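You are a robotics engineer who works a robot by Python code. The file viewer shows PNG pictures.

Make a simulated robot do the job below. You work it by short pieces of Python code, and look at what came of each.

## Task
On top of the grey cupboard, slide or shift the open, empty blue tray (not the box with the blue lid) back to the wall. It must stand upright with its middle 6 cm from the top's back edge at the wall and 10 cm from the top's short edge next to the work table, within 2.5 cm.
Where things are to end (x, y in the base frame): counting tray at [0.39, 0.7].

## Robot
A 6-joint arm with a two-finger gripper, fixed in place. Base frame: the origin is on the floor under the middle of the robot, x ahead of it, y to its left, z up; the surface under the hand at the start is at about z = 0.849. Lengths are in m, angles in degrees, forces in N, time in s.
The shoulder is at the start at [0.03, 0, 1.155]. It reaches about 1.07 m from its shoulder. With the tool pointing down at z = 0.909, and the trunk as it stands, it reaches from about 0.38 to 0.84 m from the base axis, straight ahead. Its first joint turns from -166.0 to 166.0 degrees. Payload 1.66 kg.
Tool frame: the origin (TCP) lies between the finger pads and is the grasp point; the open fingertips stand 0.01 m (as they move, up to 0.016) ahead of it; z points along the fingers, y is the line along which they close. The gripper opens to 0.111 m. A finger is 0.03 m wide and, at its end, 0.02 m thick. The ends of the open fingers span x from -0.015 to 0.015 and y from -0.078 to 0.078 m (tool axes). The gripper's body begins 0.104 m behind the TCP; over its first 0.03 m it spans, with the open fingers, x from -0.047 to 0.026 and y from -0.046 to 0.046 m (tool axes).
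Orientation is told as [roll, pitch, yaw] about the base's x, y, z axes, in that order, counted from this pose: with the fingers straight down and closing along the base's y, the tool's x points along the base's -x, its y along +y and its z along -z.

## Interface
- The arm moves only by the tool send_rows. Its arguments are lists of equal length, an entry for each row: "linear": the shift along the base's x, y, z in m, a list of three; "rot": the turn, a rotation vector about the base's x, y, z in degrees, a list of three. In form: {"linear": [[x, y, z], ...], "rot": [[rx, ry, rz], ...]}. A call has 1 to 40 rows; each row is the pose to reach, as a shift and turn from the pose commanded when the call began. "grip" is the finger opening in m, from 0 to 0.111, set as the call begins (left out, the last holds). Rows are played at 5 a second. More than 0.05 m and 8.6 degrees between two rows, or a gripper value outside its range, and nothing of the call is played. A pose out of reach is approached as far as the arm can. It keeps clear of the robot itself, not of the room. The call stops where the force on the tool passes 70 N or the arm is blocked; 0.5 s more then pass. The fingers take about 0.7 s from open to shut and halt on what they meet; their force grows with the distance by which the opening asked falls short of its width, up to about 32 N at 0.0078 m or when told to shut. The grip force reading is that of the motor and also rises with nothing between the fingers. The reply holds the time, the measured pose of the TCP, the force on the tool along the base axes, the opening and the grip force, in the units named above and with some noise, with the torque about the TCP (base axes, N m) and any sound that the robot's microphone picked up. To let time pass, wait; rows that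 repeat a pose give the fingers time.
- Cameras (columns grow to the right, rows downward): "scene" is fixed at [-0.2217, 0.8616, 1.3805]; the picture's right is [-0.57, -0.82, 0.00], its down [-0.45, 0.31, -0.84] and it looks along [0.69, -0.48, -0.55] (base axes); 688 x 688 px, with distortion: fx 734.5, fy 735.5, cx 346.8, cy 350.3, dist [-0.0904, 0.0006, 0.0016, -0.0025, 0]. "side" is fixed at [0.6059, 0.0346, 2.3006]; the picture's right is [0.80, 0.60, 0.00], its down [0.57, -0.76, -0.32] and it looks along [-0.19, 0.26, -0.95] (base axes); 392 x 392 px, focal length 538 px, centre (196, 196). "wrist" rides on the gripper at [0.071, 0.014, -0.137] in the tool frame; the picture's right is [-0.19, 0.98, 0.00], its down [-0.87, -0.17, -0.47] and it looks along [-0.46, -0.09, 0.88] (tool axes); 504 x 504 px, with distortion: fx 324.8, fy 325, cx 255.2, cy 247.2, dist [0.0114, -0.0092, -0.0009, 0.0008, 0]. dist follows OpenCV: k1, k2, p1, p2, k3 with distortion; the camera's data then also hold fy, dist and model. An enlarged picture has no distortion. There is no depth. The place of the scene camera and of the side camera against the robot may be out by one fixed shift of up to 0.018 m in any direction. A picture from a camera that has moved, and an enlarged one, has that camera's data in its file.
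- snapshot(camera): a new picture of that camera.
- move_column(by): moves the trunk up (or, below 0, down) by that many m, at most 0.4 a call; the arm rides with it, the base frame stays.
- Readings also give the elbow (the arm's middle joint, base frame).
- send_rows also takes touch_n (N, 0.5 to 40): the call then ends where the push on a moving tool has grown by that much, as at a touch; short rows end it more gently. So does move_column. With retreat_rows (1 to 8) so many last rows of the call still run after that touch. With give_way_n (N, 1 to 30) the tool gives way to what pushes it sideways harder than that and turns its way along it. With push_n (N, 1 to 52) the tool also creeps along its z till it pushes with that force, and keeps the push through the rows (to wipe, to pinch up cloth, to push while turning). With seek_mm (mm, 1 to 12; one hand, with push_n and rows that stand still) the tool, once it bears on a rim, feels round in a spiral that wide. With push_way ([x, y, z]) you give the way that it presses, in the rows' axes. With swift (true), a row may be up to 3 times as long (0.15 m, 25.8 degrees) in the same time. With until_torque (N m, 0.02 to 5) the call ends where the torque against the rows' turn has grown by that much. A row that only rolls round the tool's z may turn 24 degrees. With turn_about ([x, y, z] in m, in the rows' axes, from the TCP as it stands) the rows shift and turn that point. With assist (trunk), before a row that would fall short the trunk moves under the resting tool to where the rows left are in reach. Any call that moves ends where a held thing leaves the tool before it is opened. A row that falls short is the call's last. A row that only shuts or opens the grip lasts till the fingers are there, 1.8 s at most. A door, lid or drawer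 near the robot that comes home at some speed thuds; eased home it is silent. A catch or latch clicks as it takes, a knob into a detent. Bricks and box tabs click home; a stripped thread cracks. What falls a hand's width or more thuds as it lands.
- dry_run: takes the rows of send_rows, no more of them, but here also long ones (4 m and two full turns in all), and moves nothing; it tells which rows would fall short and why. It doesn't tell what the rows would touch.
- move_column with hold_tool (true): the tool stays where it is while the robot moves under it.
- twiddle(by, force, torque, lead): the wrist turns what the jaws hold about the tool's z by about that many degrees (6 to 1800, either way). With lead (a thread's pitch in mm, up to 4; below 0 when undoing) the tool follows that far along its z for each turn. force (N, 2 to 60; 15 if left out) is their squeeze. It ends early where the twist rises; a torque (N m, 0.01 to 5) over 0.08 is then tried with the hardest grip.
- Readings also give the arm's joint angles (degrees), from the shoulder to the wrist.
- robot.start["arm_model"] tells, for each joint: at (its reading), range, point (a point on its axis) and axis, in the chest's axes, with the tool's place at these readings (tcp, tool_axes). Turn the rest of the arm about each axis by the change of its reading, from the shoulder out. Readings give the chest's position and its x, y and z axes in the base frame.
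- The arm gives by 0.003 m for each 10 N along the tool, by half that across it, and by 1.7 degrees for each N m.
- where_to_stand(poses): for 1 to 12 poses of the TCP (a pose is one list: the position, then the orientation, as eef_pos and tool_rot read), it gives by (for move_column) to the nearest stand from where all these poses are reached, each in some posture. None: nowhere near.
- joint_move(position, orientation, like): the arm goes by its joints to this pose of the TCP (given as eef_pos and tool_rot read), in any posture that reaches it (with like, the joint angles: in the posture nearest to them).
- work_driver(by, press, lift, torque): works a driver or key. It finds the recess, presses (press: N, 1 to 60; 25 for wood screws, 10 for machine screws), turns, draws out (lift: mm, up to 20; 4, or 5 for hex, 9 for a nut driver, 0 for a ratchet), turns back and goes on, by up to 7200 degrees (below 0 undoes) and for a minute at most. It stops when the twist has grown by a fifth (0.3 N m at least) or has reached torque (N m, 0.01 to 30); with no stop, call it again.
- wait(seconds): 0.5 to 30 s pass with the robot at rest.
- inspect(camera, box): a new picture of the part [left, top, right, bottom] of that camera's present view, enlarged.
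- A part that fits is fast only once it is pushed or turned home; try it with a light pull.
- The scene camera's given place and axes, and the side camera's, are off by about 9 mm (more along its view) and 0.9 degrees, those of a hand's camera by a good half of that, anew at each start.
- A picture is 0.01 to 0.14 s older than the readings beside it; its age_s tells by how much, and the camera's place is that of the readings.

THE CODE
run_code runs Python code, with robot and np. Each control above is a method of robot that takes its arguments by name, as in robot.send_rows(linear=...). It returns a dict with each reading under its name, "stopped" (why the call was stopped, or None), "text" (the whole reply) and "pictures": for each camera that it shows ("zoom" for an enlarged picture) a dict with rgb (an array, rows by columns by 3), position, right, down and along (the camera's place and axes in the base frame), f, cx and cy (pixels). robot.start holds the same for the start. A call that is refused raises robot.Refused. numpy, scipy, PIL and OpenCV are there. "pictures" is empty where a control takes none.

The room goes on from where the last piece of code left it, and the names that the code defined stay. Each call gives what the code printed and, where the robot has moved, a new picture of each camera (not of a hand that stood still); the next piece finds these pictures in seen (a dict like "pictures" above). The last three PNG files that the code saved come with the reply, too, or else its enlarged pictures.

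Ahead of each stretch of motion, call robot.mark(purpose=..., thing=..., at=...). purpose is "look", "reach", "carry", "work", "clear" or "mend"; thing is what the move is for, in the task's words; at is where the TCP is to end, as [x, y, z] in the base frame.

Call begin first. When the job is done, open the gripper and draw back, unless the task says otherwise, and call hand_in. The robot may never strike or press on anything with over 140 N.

Request:
begin()

```text
The code runs in /workdir/runs/start0.
time: 0.0
eef_pos: [0.2702, 0.2508, 1.1637]
tool_rot: [0.0, 0.1, 0.0]
wrist_force: [-0.4, -0.5, -1.1]
moment: [-0.02, -0.02, -0.03]
finger_gap: 0.1108
grip_force: 0.2
joint angles: [-46.1, -12.7, 0.0, 107.7, 0.0, 90.0, 46.1]
elbow: [-0.0267, -0.0559, 1.5182]
trunk travel left (down, up): [-0.152, 0.438]
chest position: [0.0004, 0.0008, 1.156]
chest axes: [[1.0, 0.0004, 0.0], [-0.0004, 1.0, 0.0], [0.0, 0.0, 1.0]]
at 0 s; pictures: scene, wrist, side
```

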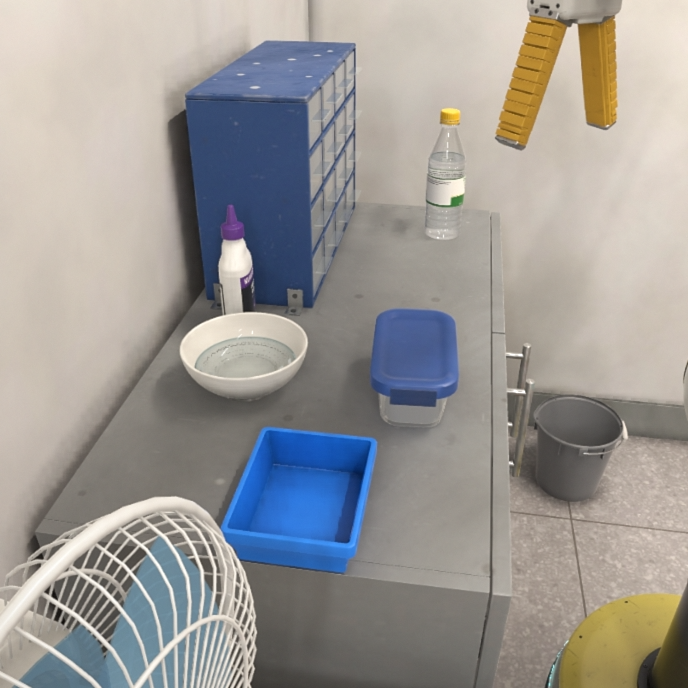

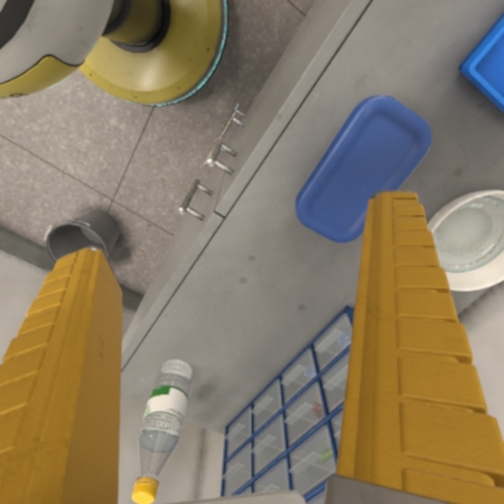

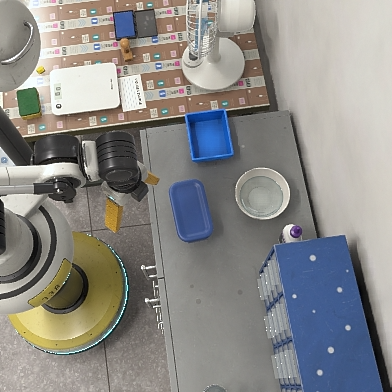

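```python
import json
from PIL import Image
s=robot.start
for k,v in s.items():
    if k!='pictures': print(k, v)
for c,p in s['pictures'].items():
    print(c,{k:(v if k!='rgb' else v.shape) for k,v in p.items()})
z1=robot.inspect(camera='side',box=[130,60,330,260])
p=z1['pictures']['zoom']; print({k:(v if k!='rgb' else v.shape) for k,v in p.items()})
Image.fromarray(p['rgb']).save('z1.png')
z2=robot.inspect(camera='scene',box=[0,280,400,680])
p=z2['pictures']['zoom']; print({k:(v if k!='rgb' else v.shape) for k,v in p.items()})
Image.fromarray(p['rgb']).save('z2.png')
```

```text
stopped None
text time: 0.0
eef_pos: [0.2702, 0.2508, 1.1637]
tool_rot: [0.0, 0.1, 0.0]
wrist_force: [-0.4, -0.5, -1.1]
moment: [-0.02, -0.02, -0.03]
finger_gap: 0.1108
grip_force: 0.2
joint angles: [-46.1, -12.7, 0.0, 107.7, 0.0, 90.0, 46.1]
elbow: [-0.0267, -0.0559, 1.5182]
trunk travel left (down, up): [-0.152, 0.438]
chest position: [0.0004, 0.0008, 1.156]
chest axes: [[1.0, 0.0004, 0.0], [-0.0004, 1.0, 0.0], [0.0, 0.0, 1.0]]
time 0.0
eef_pos [0.2702, 0.2508, 1.1637]
tool_rot [0.0, 0.1, 0.0]
wrist_force [-0.4, -0.5, -1.1]
moment [-0.02, -0.02, -0.03]
finger_gap 0.1108
grip_force 0.2
joint angles [-46.1, -12.7, 0.0, 107.7, 0.0, 90.0, 46.1]
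elbow [-0.0267, -0.0559, 1.5182]
trunk travel left (down, up) [-0.152, 0.438]
chest position [0.0004, 0.0008, 1.156]
chest axes [[1.0, 0.0004, 0.0], [-0.0004, 1.0, 0.0], [0.0, 0.0, 1.0]]
arm_model {'at': [-46.14, -12.72, 0.0, 107.75, 0.0, 90.0, 46.11], 'range': [[-164.0, 164.0], [-52.0, 84.0], [0.0, 0.0], [28.0, 167.0], [-164.0, 164.0], [-115.0, 115.0], [-172.0, 172.0]], 'point': [[0.03, 0.0, -0.1675], [0.03, 0.0, 0.0], [0.0129, -0.0178, 0.1096], [-0.0271, -0.0595, 0.3652], [0.2009, 0.1779, 0.2599], [0.2702, 0.25, 0.2599], [0.2702, 0.25, 0.1949]], 'axis': [[0.0, 0.0, -1.0], [0.0, 0.0, 0.0], [0.0, 0.0, 0.0], [0.0, 0.0, 0.0], [0.6929, 0.721, 0.0], [-0.721, 0.6929, 0.0], [0.0001, 0.0, -1.0]], 'slides': [False, False, False, False, False, False, False], 'tcp': [0.2702, 0.25, 0.01], 'tool_axes': [[-1.0, -0.0005, -0.0001], [-0.0004, 1.0, 0.0], [0.0001, 0.0, -1.0]]}
scene {'position': array([-0.2217,  0.8616,  1.3805]), 'right': array([-0.5731, -0.8195,  0.    ]), 'down': array([-0.4488,  0.3139, -0.8367]), 'along': array([ 0.6856, -0.4795, -0.5477]), 'f': 734.5, 'cx': 346.8, 'cy': 350.3, 'fy': 735.5, 'dist': array([-0.0904,  0.0006,  0.0016, -0.0025,  0.    ]), 'model': 'radial', 'age_s': 0.114, 'rgb': (688, 688, 3)}
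wrist {'position': array([0.1991, 0.2633, 1.3007]), 'right': array([ 1.877e-01,  9.823e-01, -6.000e-04]), 'down': array([ 0.866 , -0.1652,  0.4719]), 'along': array([ 0.4634, -0.089 , -0.8817]), 'f': 324.8, 'cx': 255.2, 'cy': 247.2, 'fy': 325.0, 'dist': array([ 0.0114, -0.0092, -0.0009,  0.0008,  0.    ]), 'model': 'radial', 'age_s': 0.116, 'rgb': (504, 504, 3)}
side {'position': array([0.6059, 0.0346, 2.3006]), 'right': array([0.7999, 0.6002, 0.    ]), 'down': array([ 0.5677, -0.7566, -0.3244]), 'along': array([-0.1947,  0.2595, -0.9459]), 'f': 538.5, 'cx': 196.0, 'cy': 196.0, 'age_s': 0.116, 'rgb': (392, 392, 3)}
{'position': array([0.6059, 0.0346, 2.3006]), 'right': array([0.7999, 0.6002, 0.    ]), 'down': array([ 0.5677, -0.7566, -0.3244]), 'along': array([-0.1947,  0.2595, -0.9459]), 'f': 1055.5, 'cx': 129.4, 'cy': 266.6, 'age_s': 0.116, 'rgb': (392, 392, 3)}
{'position': array([-0.2217,  0.8616,  1.3805]), 'right': array([-0.5731, -0.8195,  0.    ]), 'down': array([-0.4488,  0.3139, -0.8367]), 'along': array([ 0.6856, -0.4795, -0.5477]), 'f': 1221.1, 'cx': 597.2, 'cy': 120.0, 'age_s': 0.114, 'rgb': (688, 688, 3)}
at 0 s; pictures: z1.png, z2.png
```

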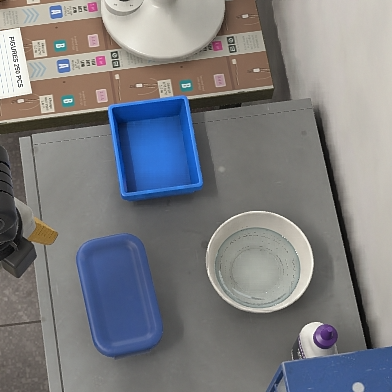

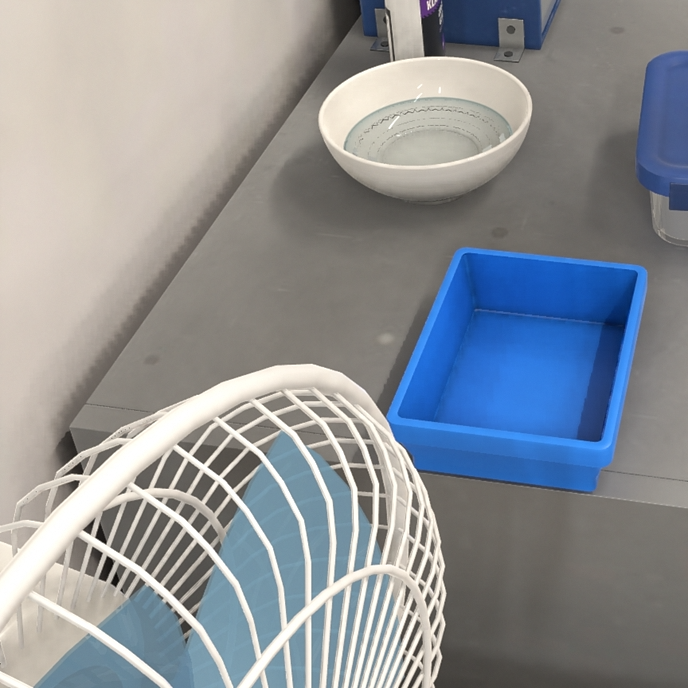

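```python
import cv2
def ray(p,u,v):
    f=p['f']; fy=p.get('fy',f)
    if p.get('dist') is not None:
        K=np.array([[f,0,p['cx']],[0,fy,p['cy']],[0,0,1]])
        x,y=cv2.undistortPoints(np.array([[[u,v]]],float),K,np.array(p['dist'],float))[0,0]
    else:
        x=(u-p['cx'])/f; y=(v-p['cy'])/fy
    d=x*np.array(p['right'])+y*np.array(p['down'])+np.array(p['along'])
    return np.array(p['position'],float),d/np.linalg.norm(d)
def onz(p,u,v,z):
    o,d=ray(p,u,v); return o+d*(z-o[2])/d[2]
def proj(p,X):
    X=np.array(X,float)-p['position']
    c=np.array([X@p['right'],X@p['down'],X@p['along']])
    f=p['f']; fy=p.get('fy',f)
    K=np.array([[f,0,p['cx']],[0,fy,p['cy']],[0,0,1]])
    d=np.array(p['dist'],float) if p.get('dist') is not None else np.zeros(5)
    return cv2.projectPoints(c.reshape(1,1,3),np.zeros(3),np.zeros(3),K,d)[0][0,0]
def tri(*obs):
    A=np.zeros((3,3));b=np.zeros(3);R=[]
    for p,u,v in obs:
        o,d=ray(p,u,v);M=np.eye(3)-np.outer(d,d);A+=M;b+=M@o;R.append((o,M))
    X=np.linalg.solve(A,b)
    return X,[float(np.linalg.norm(M@(X-o))) for o,M in R]
def zoom(cam,box,name,scale=1):
    p=robot.inspect(camera=cam,box=box)['pictures']['zoom']
    im=Image.fromarray(p['rgb'])
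    if scale!=1:
        im=im.resize((im.width*scale,im.height*scale),Image.BICUBIC)
        p=dict(p); p['f']*=scale; 
        if 'fy' in p: p['fy']*=scale
        p['cx']=p['cx']*scale; p['cy']=p['cy']*scale; p['rgb']=np.array(im)
    im.save(name); return p
np.set_printoptions(precision=4,suppress=True)
A=zoom('side',[170,95,250,175],'a.png',2)
B=zoom('scene',[205,405,395,595],'b.png')
C=zoom('side',[150,0,310,160],'c.png',2)
```

```text
at 0 s; pictures: a.png, b.png, c.png
```

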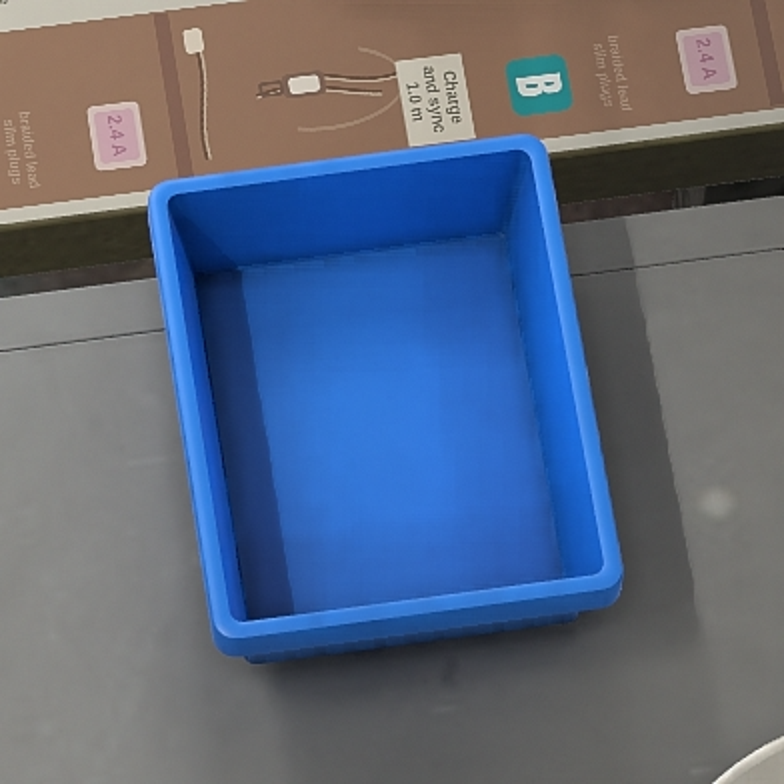

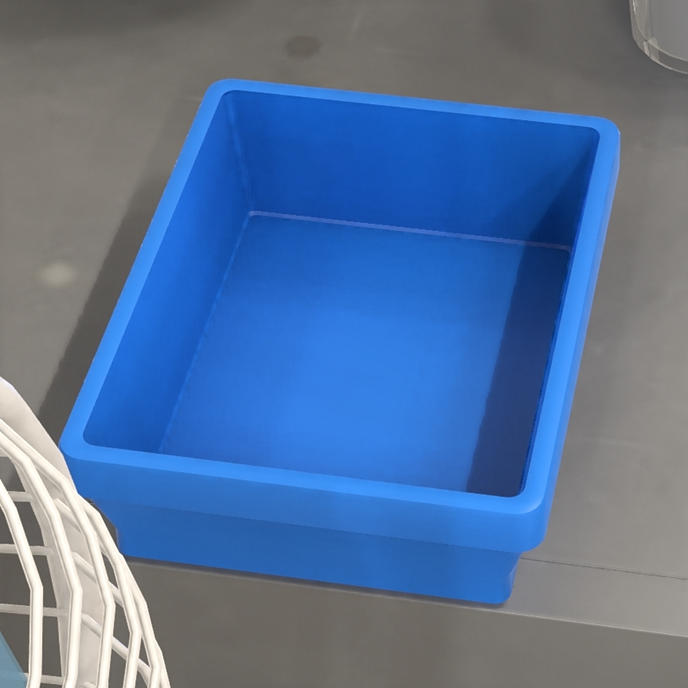

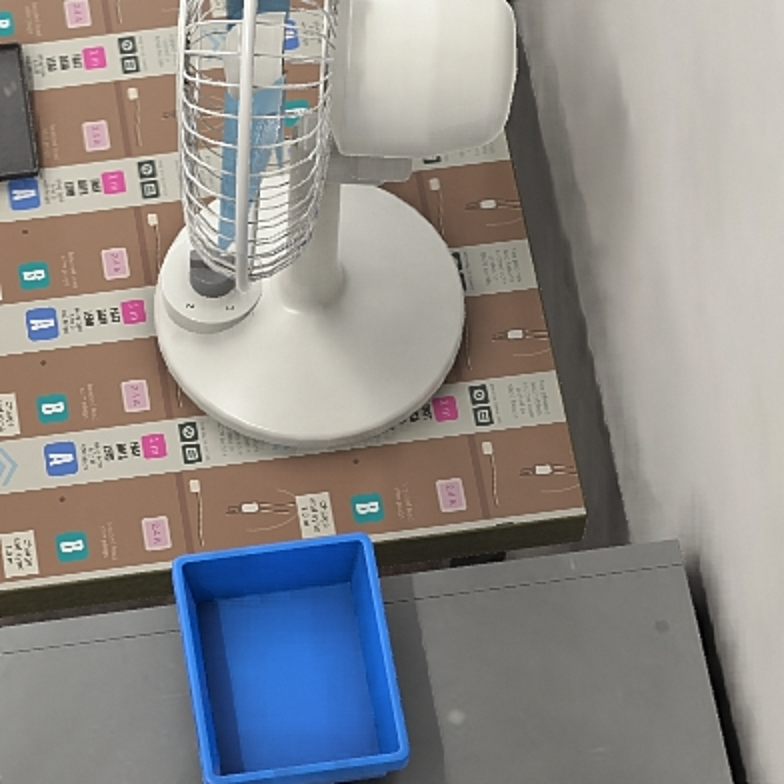

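```python
for n,a,b in [('sf',(168,195),(522,498)),('sw',(529,148),(81,444)),('fw',(602,574),(225,89)),('ff',(231,623),(602,128)),('spot',(715,502),(57,274))]:
    print(n,tri((A,*a),(B,*b)))
Z1=z1['pictures']['zoom'];Z2=z2['pictures']['zoom']
print('dark spot',tri((C,661,627),(Z2,152,359)))
print('corner',tri((C,679,540),(Z2,69,428)))
S=s['pictures']
print('front corner',tri((Z1,19,138),(S['scene'],512,597)))
for z in (0.849,):
    print('side corner',onz(C,679,540,z),'back edge',onz(C,730,784,z),onz(Z1,366,345,z),'short',onz(C,0,627,z),onz(Z1,19,138,z))
    print('scene corner',onz(Z2,69,428,z),'back',onz(Z2,360,20,z),'short',onz(Z2,688,508,z))
    print('spot',onz(A,715,502,z),onz(B,57,274,z))
D=zoom('wrist',[252,0,504,300],'d.png',2)
E=zoom('side',[215,100,335,250],'e.png',2)
F=zoom('scene',[20,280,330,590],'f.png')
```

```text
sf (array([0.1425, 0.6062, 0.8869]), [0.00175360976271714, 0.0017536097627171622])
sw (array([0.2201, 0.6852, 0.8857]), [0.00040966622889393575, 0.00040966622889391835])
fw (array([0.3192, 0.586 , 0.8867]), [0.0005450930794279126, 0.0005450930794278985])
ff (array([0.2415, 0.5073, 0.8877]), [0.0009119622823174898, 0.0009119622823172888])
spot (array([0.3234, 0.6435, 0.8408]), [0.0005255418234713252, 0.0005255418234714704])
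dark spot (array([0.3897, 0.7696, 0.8399]), [0.0018306397154902007, 0.0018306397154902259])
corner (array([0.3648, 0.8274, 0.8368]), [0.0016792036226359413, 0.0016792036226359235])
front corner (array([0.0425, 0.4988, 0.8379]), [0.0032756429427842028, 0.0032756429427842244])
side corner [0.3662 0.819  0.849 ] back edge [0.4807 0.7019 0.849 ] [0.646  0.5402 0.849 ] short [0.0689 0.522  0.849 ] [0.0493 0.4973 0.849 ]
scene corner [0.3529 0.8295 0.849 ] back [0.703  0.4778 0.849 ] short [0.1052 0.5737 0.849 ]
spot [0.3247 0.6397 0.849 ] [0.3155 0.6472 0.849 ]
at 0 s; pictures: d.png, e.png, f.png
```

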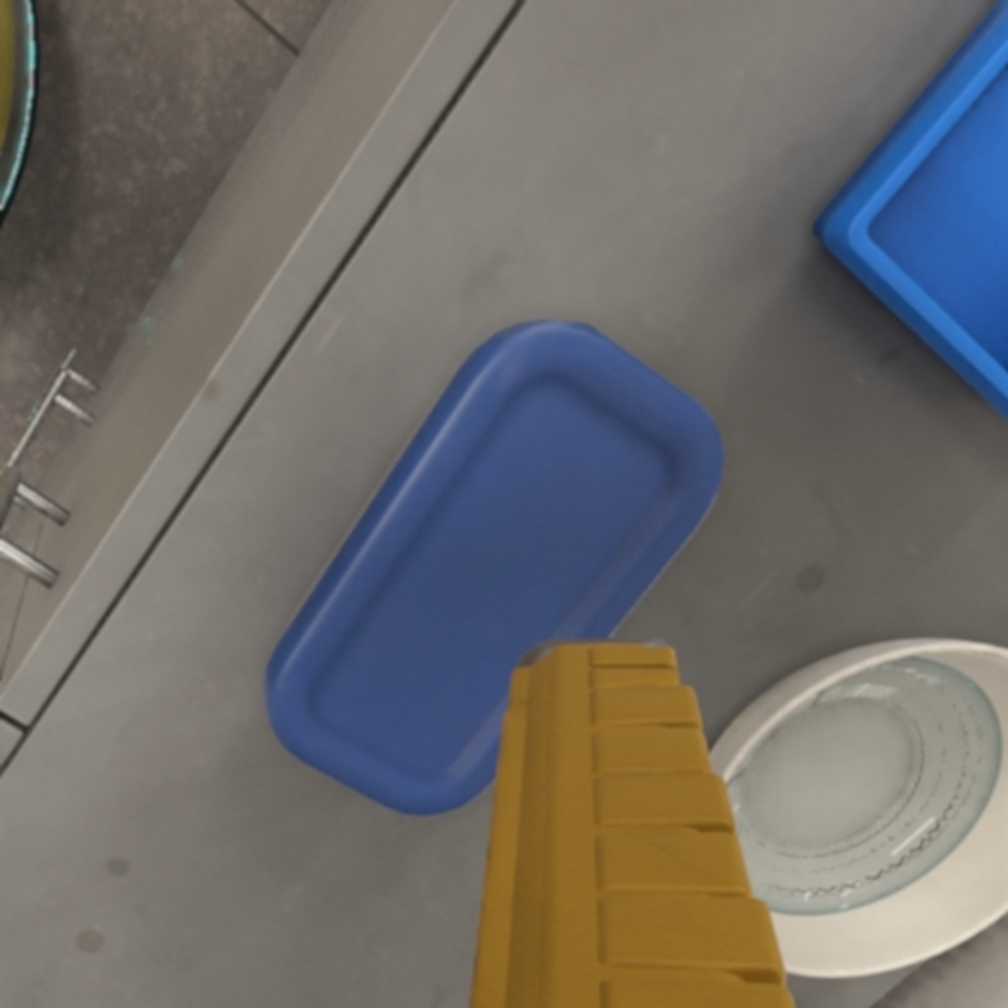

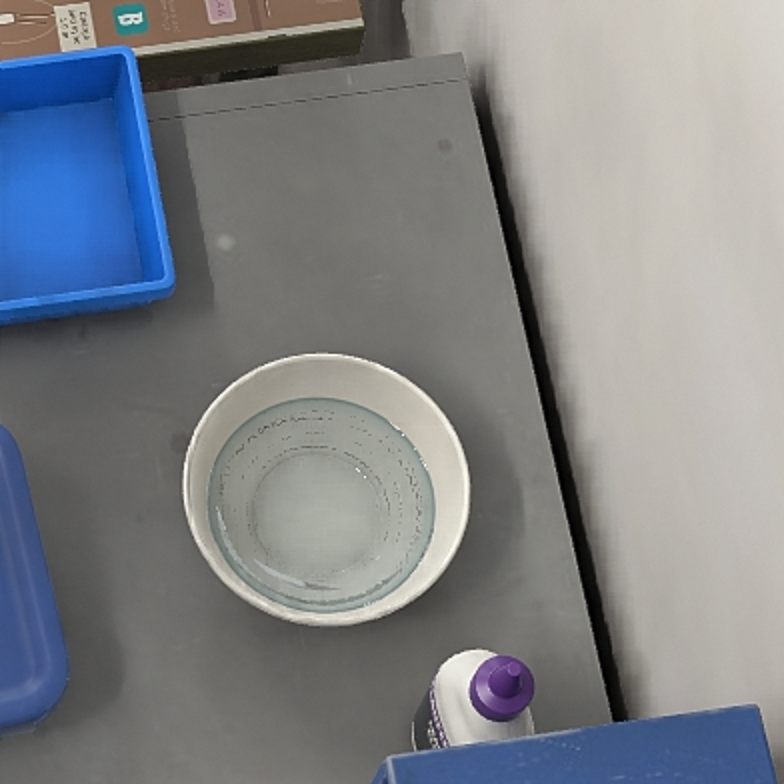

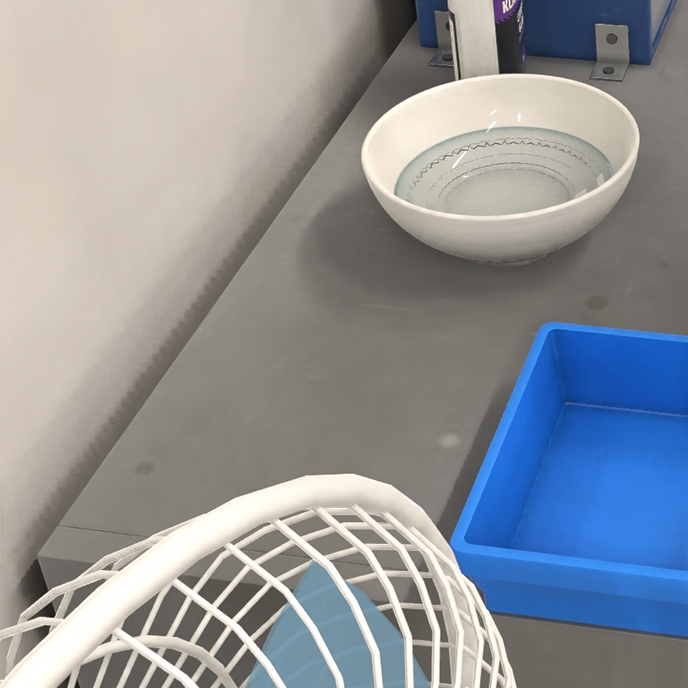

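```python
from scipy.optimize import least_squares
print('ff wrist+side',tri((A,231,623),(D,868,232)),'wrist+scene',tri((B,602,128),(D,868,232)))
for z in (0.887,0.896): print(z,onz(D,868,232,z))
print('spot3',tri((E,180,443),(F,596,303)),tri((D,811,578),(F,596,303)),onz(D,811,578,0.849),onz(D,811,578,0.84))
cor=np.array([0.3648,0.8274]); u=np.array([0.3648-0.0425,0.8274-0.4988]);u/=np.linalg.norm(u); v=np.array([u[1],-u[0]])
print(u,v,np.degrees(np.arctan2(u[1],u[0])))
def uv(X): return np.array([(X[:2]-cor)@u,(X[:2]-cor)@v])
# bowl rim
e=[(322,352),(470,490),(330,626),(183,490),(224,392),(428,395),(430,585),(226,587)]
f_=[(500,74),(639,135),(500,219),(362,157)]
def res(x):
    return [np.linalg.norm(onz(E,*q,x[2])[:2]-x[:2])-x[3] for q in e]+[np.linalg.norm(onz(F,*q,x[2])[:2]-x[:2])-x[3] for q in f_]
r=least_squares(res,[0.45,0.55,0.9,0.07]);print('bowl',r.x,uv(r.x),np.abs(r.fun).max())
for q in [(0.1425,0.6062),(0.2201,0.6852),(0.3192,0.586),(0.2415,0.5073)]: print(uv(np.array(q)))
print('outer rim', [uv(onz(A,*q,0.887)) for q in [(185,410),(585,360),(345,158),(420,616)]])
print('inner rim', [uv(onz(A,*q,0.887)) for q in [(199,410),(567,360),(345,172),(420,600)]])
# fan ring
fs=[(0,625),(40,570),(90,527),(140,504),(180,500),(215,525),(240,570),(252,620)]
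fc=[(248,5),(246,100),(244,200),(242,285)]
def resf(x):
    c=x[:3];n=np.array([np.cos(x[3]),np.sin(x[3]),0]);t=np.array([-n[1],n[0],0])
    th=np.linspace(0,2*np.pi,1500);P=c+x[4]*(np.outer(np.cos(th),t)+np.outer(np.sin(th),[0,0,1]))
    out=[]
    for p,L in ((S['scene'],fs),(C,fc)):
        for q in L:
            o,d=ray(p,*q);W=P-o;out.append(np.linalg.norm(W-np.outer(W@d,d),axis=1).min())
    return out
for z0 in (0.95,1.05,1.1):
    r=least_squares(resf,[0.1,0.8,z0,np.radians(45),0.14]);print('fan',r.x,uv(r.x),np.abs(r.fun).max())
for z in (0.9,1.0,1.05,1.1): print(z,uv(onz(C,242,290,z)),uv(onz(C,180,200,z)))
G=zoom('side',[0,90,200,290],'g.png',2)
H=zoom('scene',[460,0,660,200],'h.png')
I=zoom('scene',[150,0,450,300],'i.png')
```

```text
ff wrist+side (array([0.2415, 0.5086, 0.8815]), [0.0017206325855296748, 0.0017206325855298134]) wrist+scene (array([0.2424, 0.5049, 0.8855]), [0.0005128146656968258, 0.0005128146656968444])
0.887 [0.2418 0.5037 0.887 ]
0.896 [0.2409 0.4984 0.896 ]
spot3 (array([0.3739, 0.5295, 0.841 ]), [0.00041869801674354493, 0.0004186980167438155]) (array([0.3789, 0.5263, 0.8357]), [0.0009286987803274196, 0.0009286987803274028]) [0.3729 0.5181 0.849 ] [0.3764 0.5232 0.84  ]
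[0.7002 0.7139] [ 0.7139 -0.7002] 45.55454315522289
bowl [0.4596 0.5348 0.9023 0.0758] [-0.1425  0.2725] 0.0019095197340711079
[-0.3136 -0.0038]
[-0.2028 -0.0037]
[-0.2043  0.1365]
[-0.3149  0.1361]
outer rim [array([-0.3172,  0.0666]), array([-0.198 ,  0.0683]), array([-0.2577, -0.0082]), array([-0.2594,  0.1418])]
inner rim [array([-0.3131,  0.0672]), array([-0.2033,  0.0675]), array([-0.2584, -0.0036]), array([-0.2585,  0.1369])]
fan [-0.0128  0.8788  0.9663  0.6173  0.1851] [-0.2277 -0.3056] 0.004366492675344796
fan [-0.0146  0.8818  0.9603  0.6228  0.1913] [-0.2268 -0.309 ] 0.00385546851034317
fan [-0.0205  0.8875  0.9488  0.646   0.2048] [-0.2269 -0.3172] 0.0035873875385822904
0.9 [-0.2489 -0.1768] [-0.2772 -0.2467]
1.0 [-0.2595 -0.1122] [-0.2858 -0.1772]
1.05 [-0.2648 -0.0799] [-0.29   -0.1424]
1.1 [-0.2701 -0.0477] [-0.2943 -0.1076]
at 0 s; pictures: g.png, h.png, i.png
```

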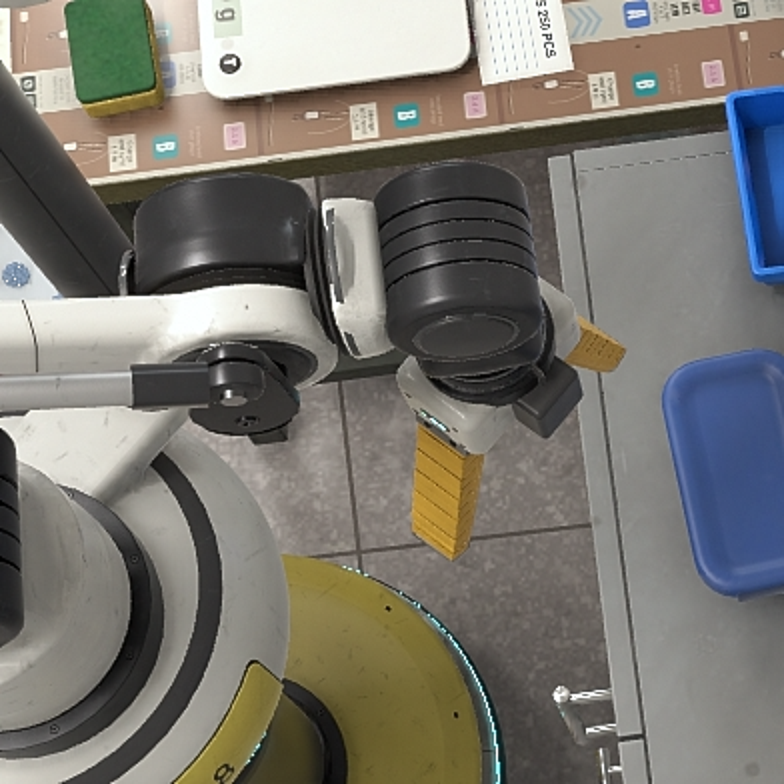

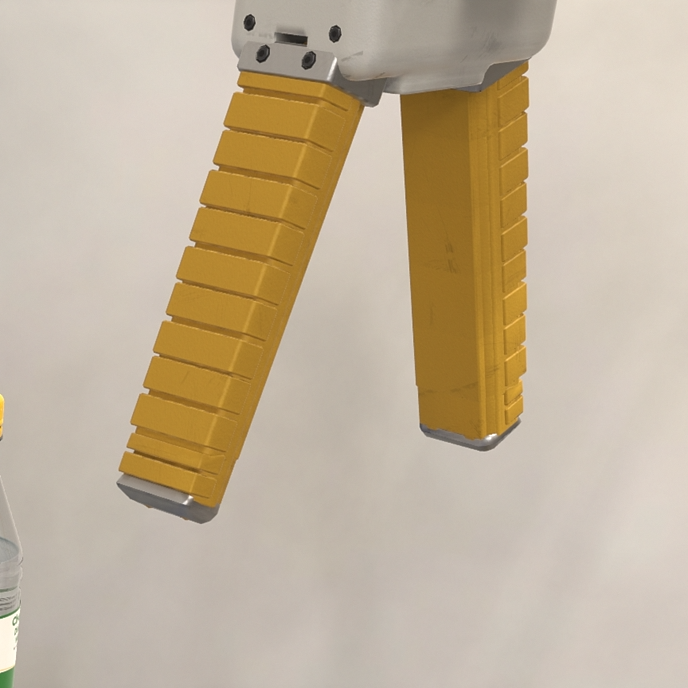

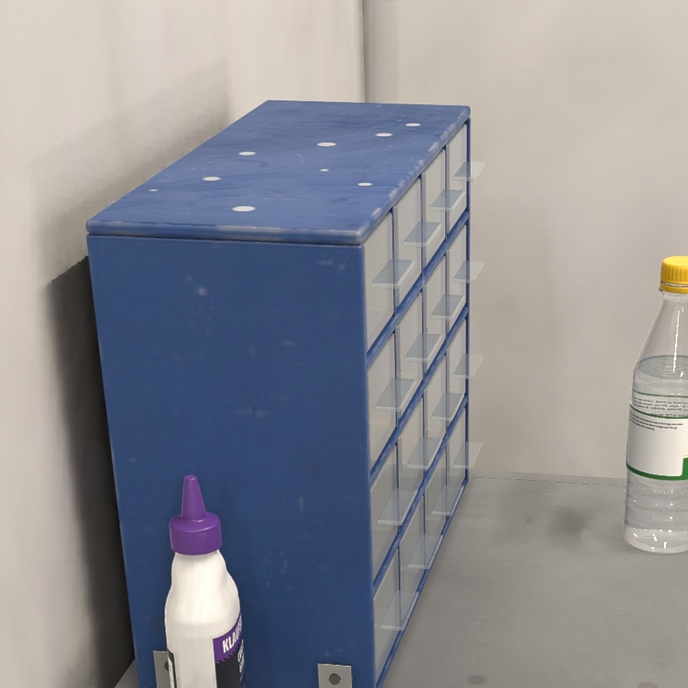

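```python
print(tri((H,167,499),(G,616,360)),tri((H,470,432),(G,441,540)))
for sg in (1,-1):
    X=[0.2702,0.2508+sg*0.067,1.1557]; print(proj(H,X),proj(G,X))
tc=np.array([0.2308,0.5962]); print('tray',uv(tc),'goal',uv(np.array([0.39,0.70])))
g=tc-0.0575*u; print(g)
p0=np.array(s['eef_pos'])
pts=[np.r_[g,0.95],np.r_[g,0.88],np.r_[np.array([0.39,0.705])-0.0575*u,0.88],np.r_[np.array([0.39,0.705])-0.0575*u,0.98]]
print(robot.dry_run(linear=[(q-p0).tolist() for q in pts],rot=[[0,0,-44.7]]*4)['text'])
```

```text
(array([0.2764, 0.3194, 1.1577]), [0.004614614970141417, 0.004614614970141378]) (array([0.2679, 0.1789, 1.1573]), [2.3800977002043076e-05, 2.3800977002136907e-05])
[169.427  509.2623] [598.1295 357.8229]
[454.0045 437.7122] [450.1126 536.4298]
tray [-0.2589  0.0662] goal [-0.0733  0.1072]
[0.1905 0.5551]
would fall short: row 1, 2, 3, 4 (row 1: the arm would meet the robot's body; short by 0.146 m and 17.0 degrees; another posture of the arm reaches the last pose; with assist the robot looks for a place from which the rows are in reach)
at 0 s; pictures: scene, wrist, side
```

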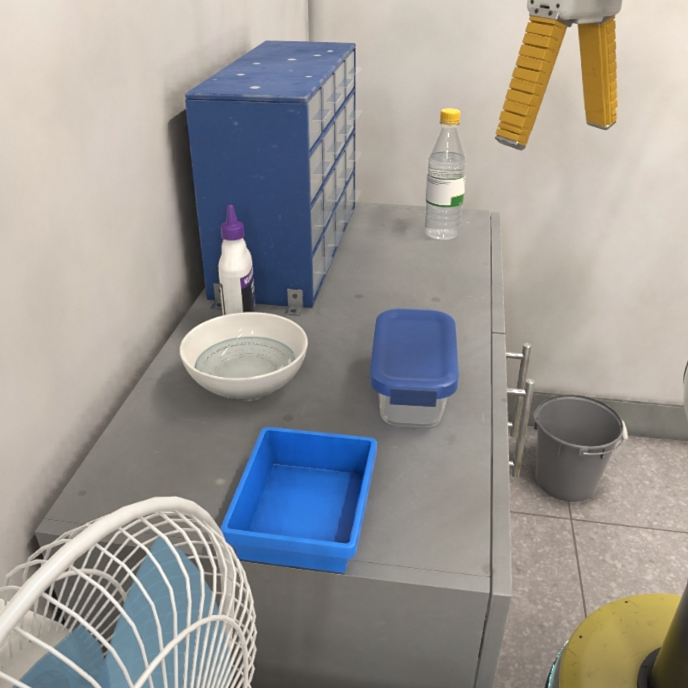

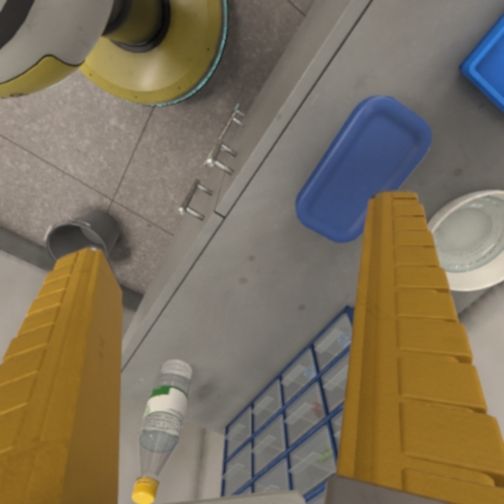

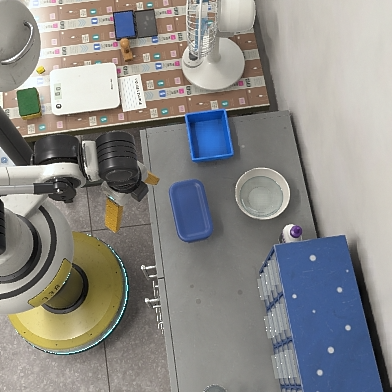

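```python
def dr(pts,rots):
    return robot.dry_run(linear=[(np.array(q)-p0).tolist() for q in pts],rot=rots)['text']
for yaw in (-44.7,0,45.3,135.3):
    print(yaw,dr([pts[0]],[[0,0,yaw]]))
print('hi',dr([np.r_[g,1.16]],[[0,0,-44.7]]))
print('goal',dr([pts[3],pts[2]],[[0,0,-44.7]]*2))
n=20
print(dr([p0+(pts[0]-p0)*(i+1)/n for i in range(n)],[[0,0,-44.7*(i+1)/n] for i in range(n)]))
print(robot.where_to_stand(poses=[list(map(float,q))+[0,0,-44.7] for q in pts])['text'])
J=zoom('side',[0,0,330,330],'j.png',2)
```

```text
-44.7 would fall short: row 1 (row 1: the arm would meet the robot's body; short by 0.146 m and 17.0 degrees; another posture of the arm reaches the last pose; with assist the robot looks for a place from which the rows are in reach)
0 would fall short: row 1 (row 1: the arm would meet the robot's body; short by 0.146 m and 0.0 degrees; another posture of the arm reaches the last pose; with assist the robot looks for a place from which the rows are in reach)
45.3 would fall short: row 1 (row 1: the arm would meet the robot's body; short by 0.146 m and 17.0 degrees; another posture of the arm reaches the last pose; with assist the robot looks for a place from which the rows are in reach)
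135.3 would fall short: row 1 (row 1: the arm would meet the robot's body; short by 0.145 m and 51.0 degrees; another posture of the arm reaches the last pose; with assist the robot looks for a place from which the rows are in reach)
hi would fall short: row 1 (row 1: the arm would meet the robot's body; short by 0.059 m and 8.0 degrees; the last pose is in reach with the trunk moved by 0.15 m; with assist the robot looks for a place from which the rows are in reach)
goal every row is in reach
would fall short: row 13, 14, 15, 16, 17, 18, 19, 20 (row 13: the arm would meet the robot's body; short by 0.011 m and 1.0 degrees; another posture of the arm reaches the last pose; with assist the robot looks for a place from which the rows are in reach)
by: 0.0
at 0 s; pictures: scene, wrist, side, j.png
```

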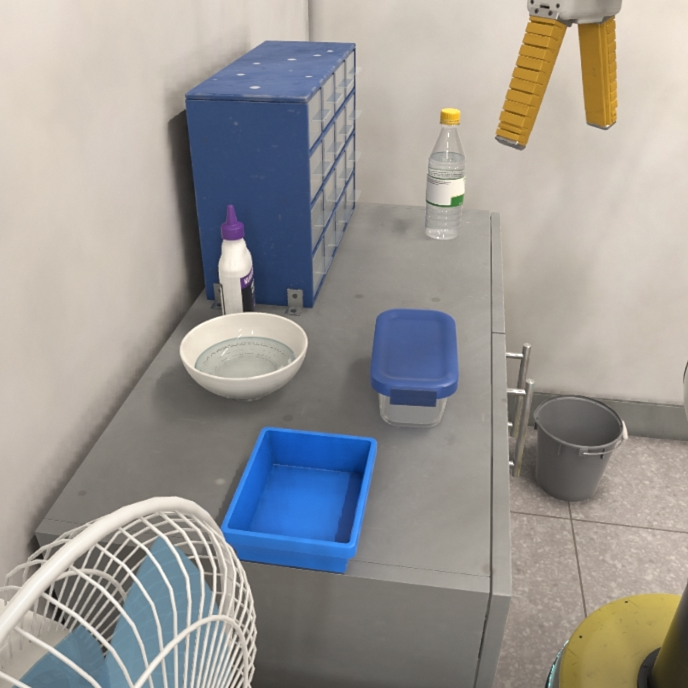

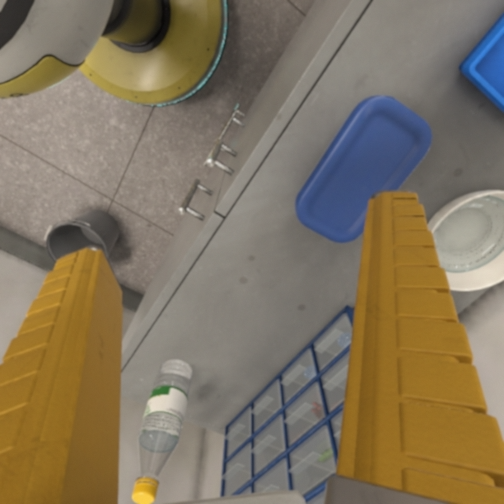

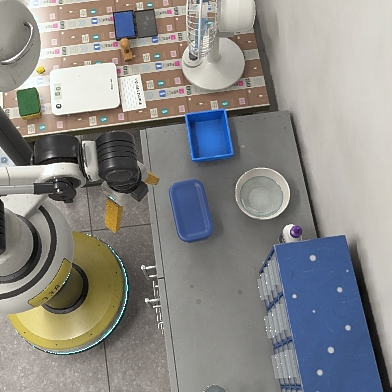

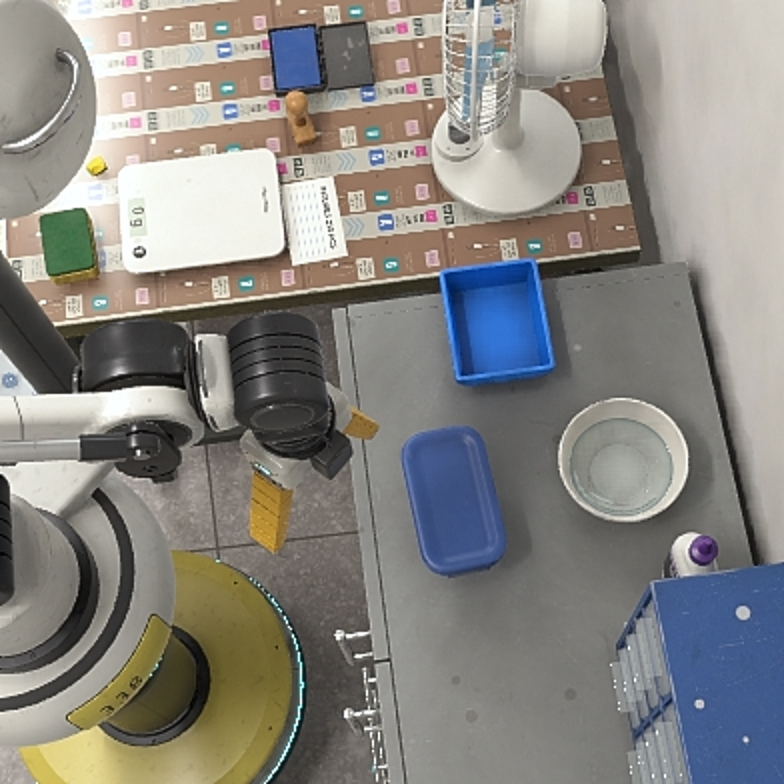

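```python
def pol(a,r,z): return np.array([0.03+r*np.cos(np.radians(a)),r*np.sin(np.radians(a)),z])
import re
for z in (0.88,0.95,1.03,1.1):
    for r in (0.42,0.5,0.58,0.66,0.74):
        angs=list(range(50,92,2))
        t=dr([pol(a,r,z) for a in angs],[[0,0,-44.7]]*len(angs))
        m=re.search(r'row ([\d, ]+) \(row (\d+): ([^;]*)',t)
        print(z,r,'ok' if not m else ([angs[int(i)-1] for i in m.group(1).split(',')][:20],m.group(3)))
print(np.degrees(np.arctan2(g[1],g[0]-0.03)),np.hypot(g[1],g[0]-0.03))
```

```text
0.88 0.42 ([82, 84, 86, 88, 90], "the arm would meet the robot's body")
0.88 0.5 ([82, 84, 86, 88, 90], "the arm would meet the robot's body")
0.88 0.58 ([88, 90], "the arm would meet the robot's body")
0.88 0.66 ([88, 90], "the arm would meet the robot's body")
0.88 0.74 ([88, 90], "the arm would meet the robot's body")
0.95 0.42 ([70, 72, 74, 76, 78, 80, 82, 84, 86, 88, 90], "the arm would meet the robot's body")
0.95 0.5 ([78, 80, 82, 84, 86, 88, 90], "the arm would meet the robot's body")
0.95 0.58 ([82, 84, 86, 88, 90], "the arm would meet the robot's body")
0.95 0.66 ([88, 90], "the arm would meet the robot's body")
0.95 0.74 ([88, 90], "the arm would meet the robot's body")
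1.03 0.42 ([86, 88, 90], "the arm would meet the robot's body")
1.03 0.5 ([68, 70, 72, 74, 76, 78, 80, 82, 84, 86, 88, 90], "the arm would meet the robot's body")
1.03 0.58 ([80, 82, 84, 86, 88, 90], "the arm would meet the robot's body")
1.03 0.66 ([84, 86, 88, 90], "the arm would meet the robot's body")
1.03 0.74 ([88, 90], "the arm would meet the robot's body")
1.1 0.42 ([86, 88, 90], "the arm would meet the robot's body")
1.1 0.5 ([74, 76, 78, 80, 82, 84, 86, 88, 90], "the arm would meet the robot's body")
1.1 0.58 ([72, 74, 76, 78, 80, 82, 84, 86, 88, 90], "the arm would meet the robot's body")
1.1 0.66 ([82, 84, 86, 88, 90], "the arm would meet the robot's body")
1.1 0.74 ([88, 90], "the arm would meet the robot's body")
73.8713243236494 0.5778955819406039
at 0 s; pictures: scene, wrist, side
```

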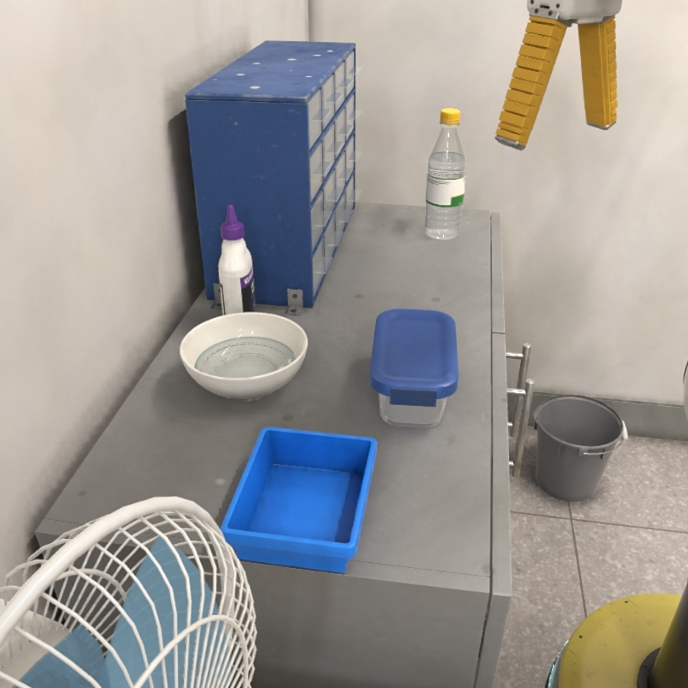

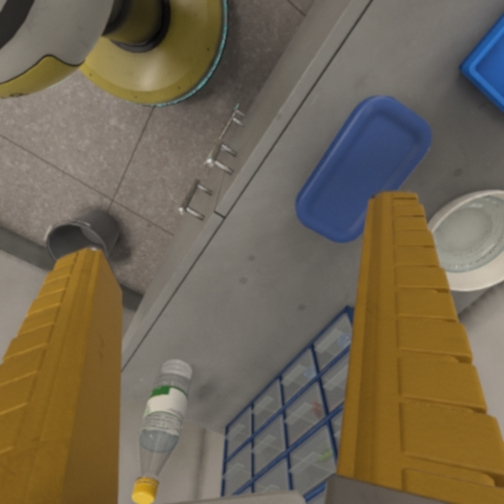

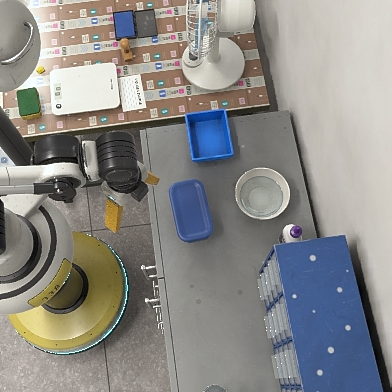

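```python
def ease(n): 
    t=np.arange(1,n+1)/n; return 0.5-0.5*np.cos(np.pi*t)
pre=np.r_[g,0.945]; ctl=np.array([0.31,0.52,1.06]); YAW=-44.8
T=ease(16)
path=[(1-t)**2*p0+2*t*(1-t)*ctl+t*t*pre for t in T]
rots=[[0,0,YAW*t] for t in T]
print(np.linalg.norm(np.diff([p0]+path,axis=0),axis=1).max())
t=dr(path+pts[1:],rots+[[0,0,YAW]]*3); print(t)
if t.startswith('every row'):
    robot.mark(purpose='reach',thing='open blue tray',at=[float(g[0]),float(g[1]),0.878])
    r=robot.send_rows(linear=[(q-p0).tolist() for q in path],rot=rots,grip=0.045)
    print(r['text'])
```

```text
0.04044167211548506
every row is in reach
time: 3.7
eef_pos: [0.1897, 0.5545, 0.9457]
tool_rot: [-0.1, 0.0, -44.9]
wrist_force: [0.0, -0.4, 0.4]
moment: [0.0, -0.03, -0.03]
finger_gap: 0.0458
grip_force: 2.0
joint angles: [-73.9, 39.5, 0.0, 136.0, 0.0, 90.1, 118.8]
elbow: [0.0961, 0.23, 1.4447]
joints allow a turn about the tool's z of: [50.0, -290.0]
trunk travel left (down, up): [-0.152, 0.438]
chest position: [0.0003, 0.0008, 1.156]
chest axes: [[1.0, 0.0, 0.0001], [0.0, 1.0, 0.0], [-0.0001, 0.0, 1.0]]
at 4 s; pictures: scene, wrist, side
```

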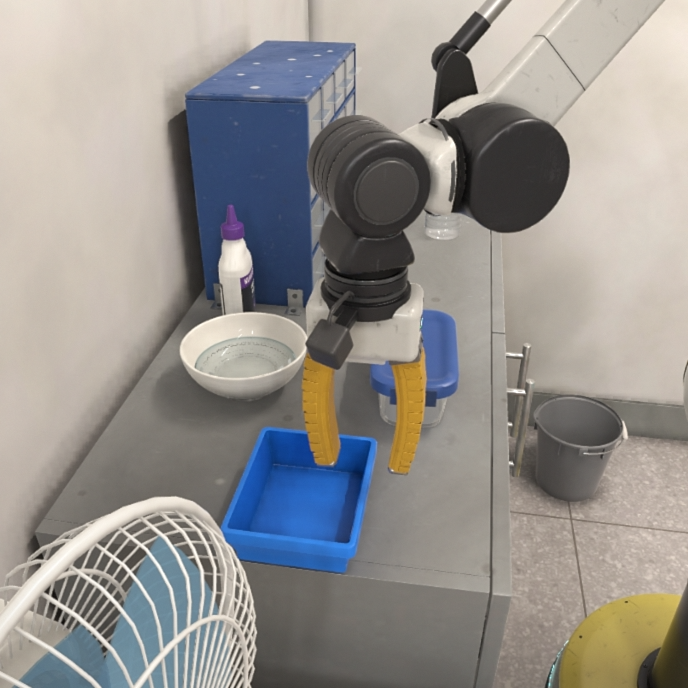

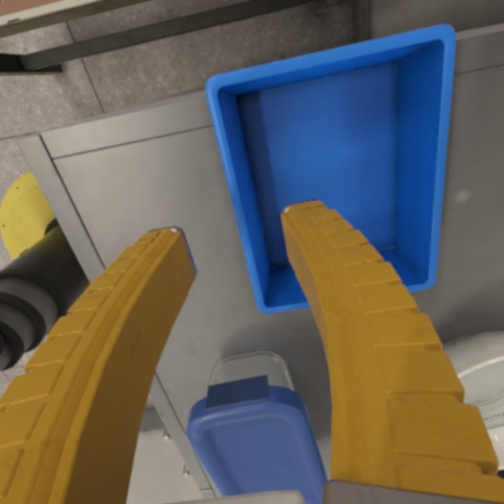

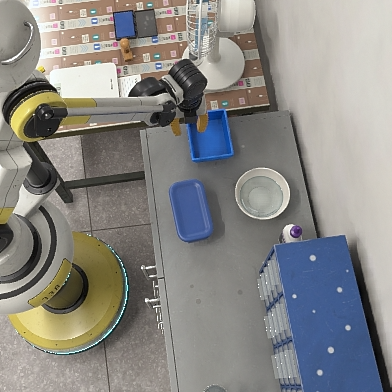

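```python
W=zoom('wrist',[180,10,490,320],'w.png',2)
K=zoom('scene',[260,380,460,580],'k.png')
L=zoom('side',[160,90,240,170],'l.png',2)
```

```text
at 4 s; pictures: w.png, k.png, l.png
```

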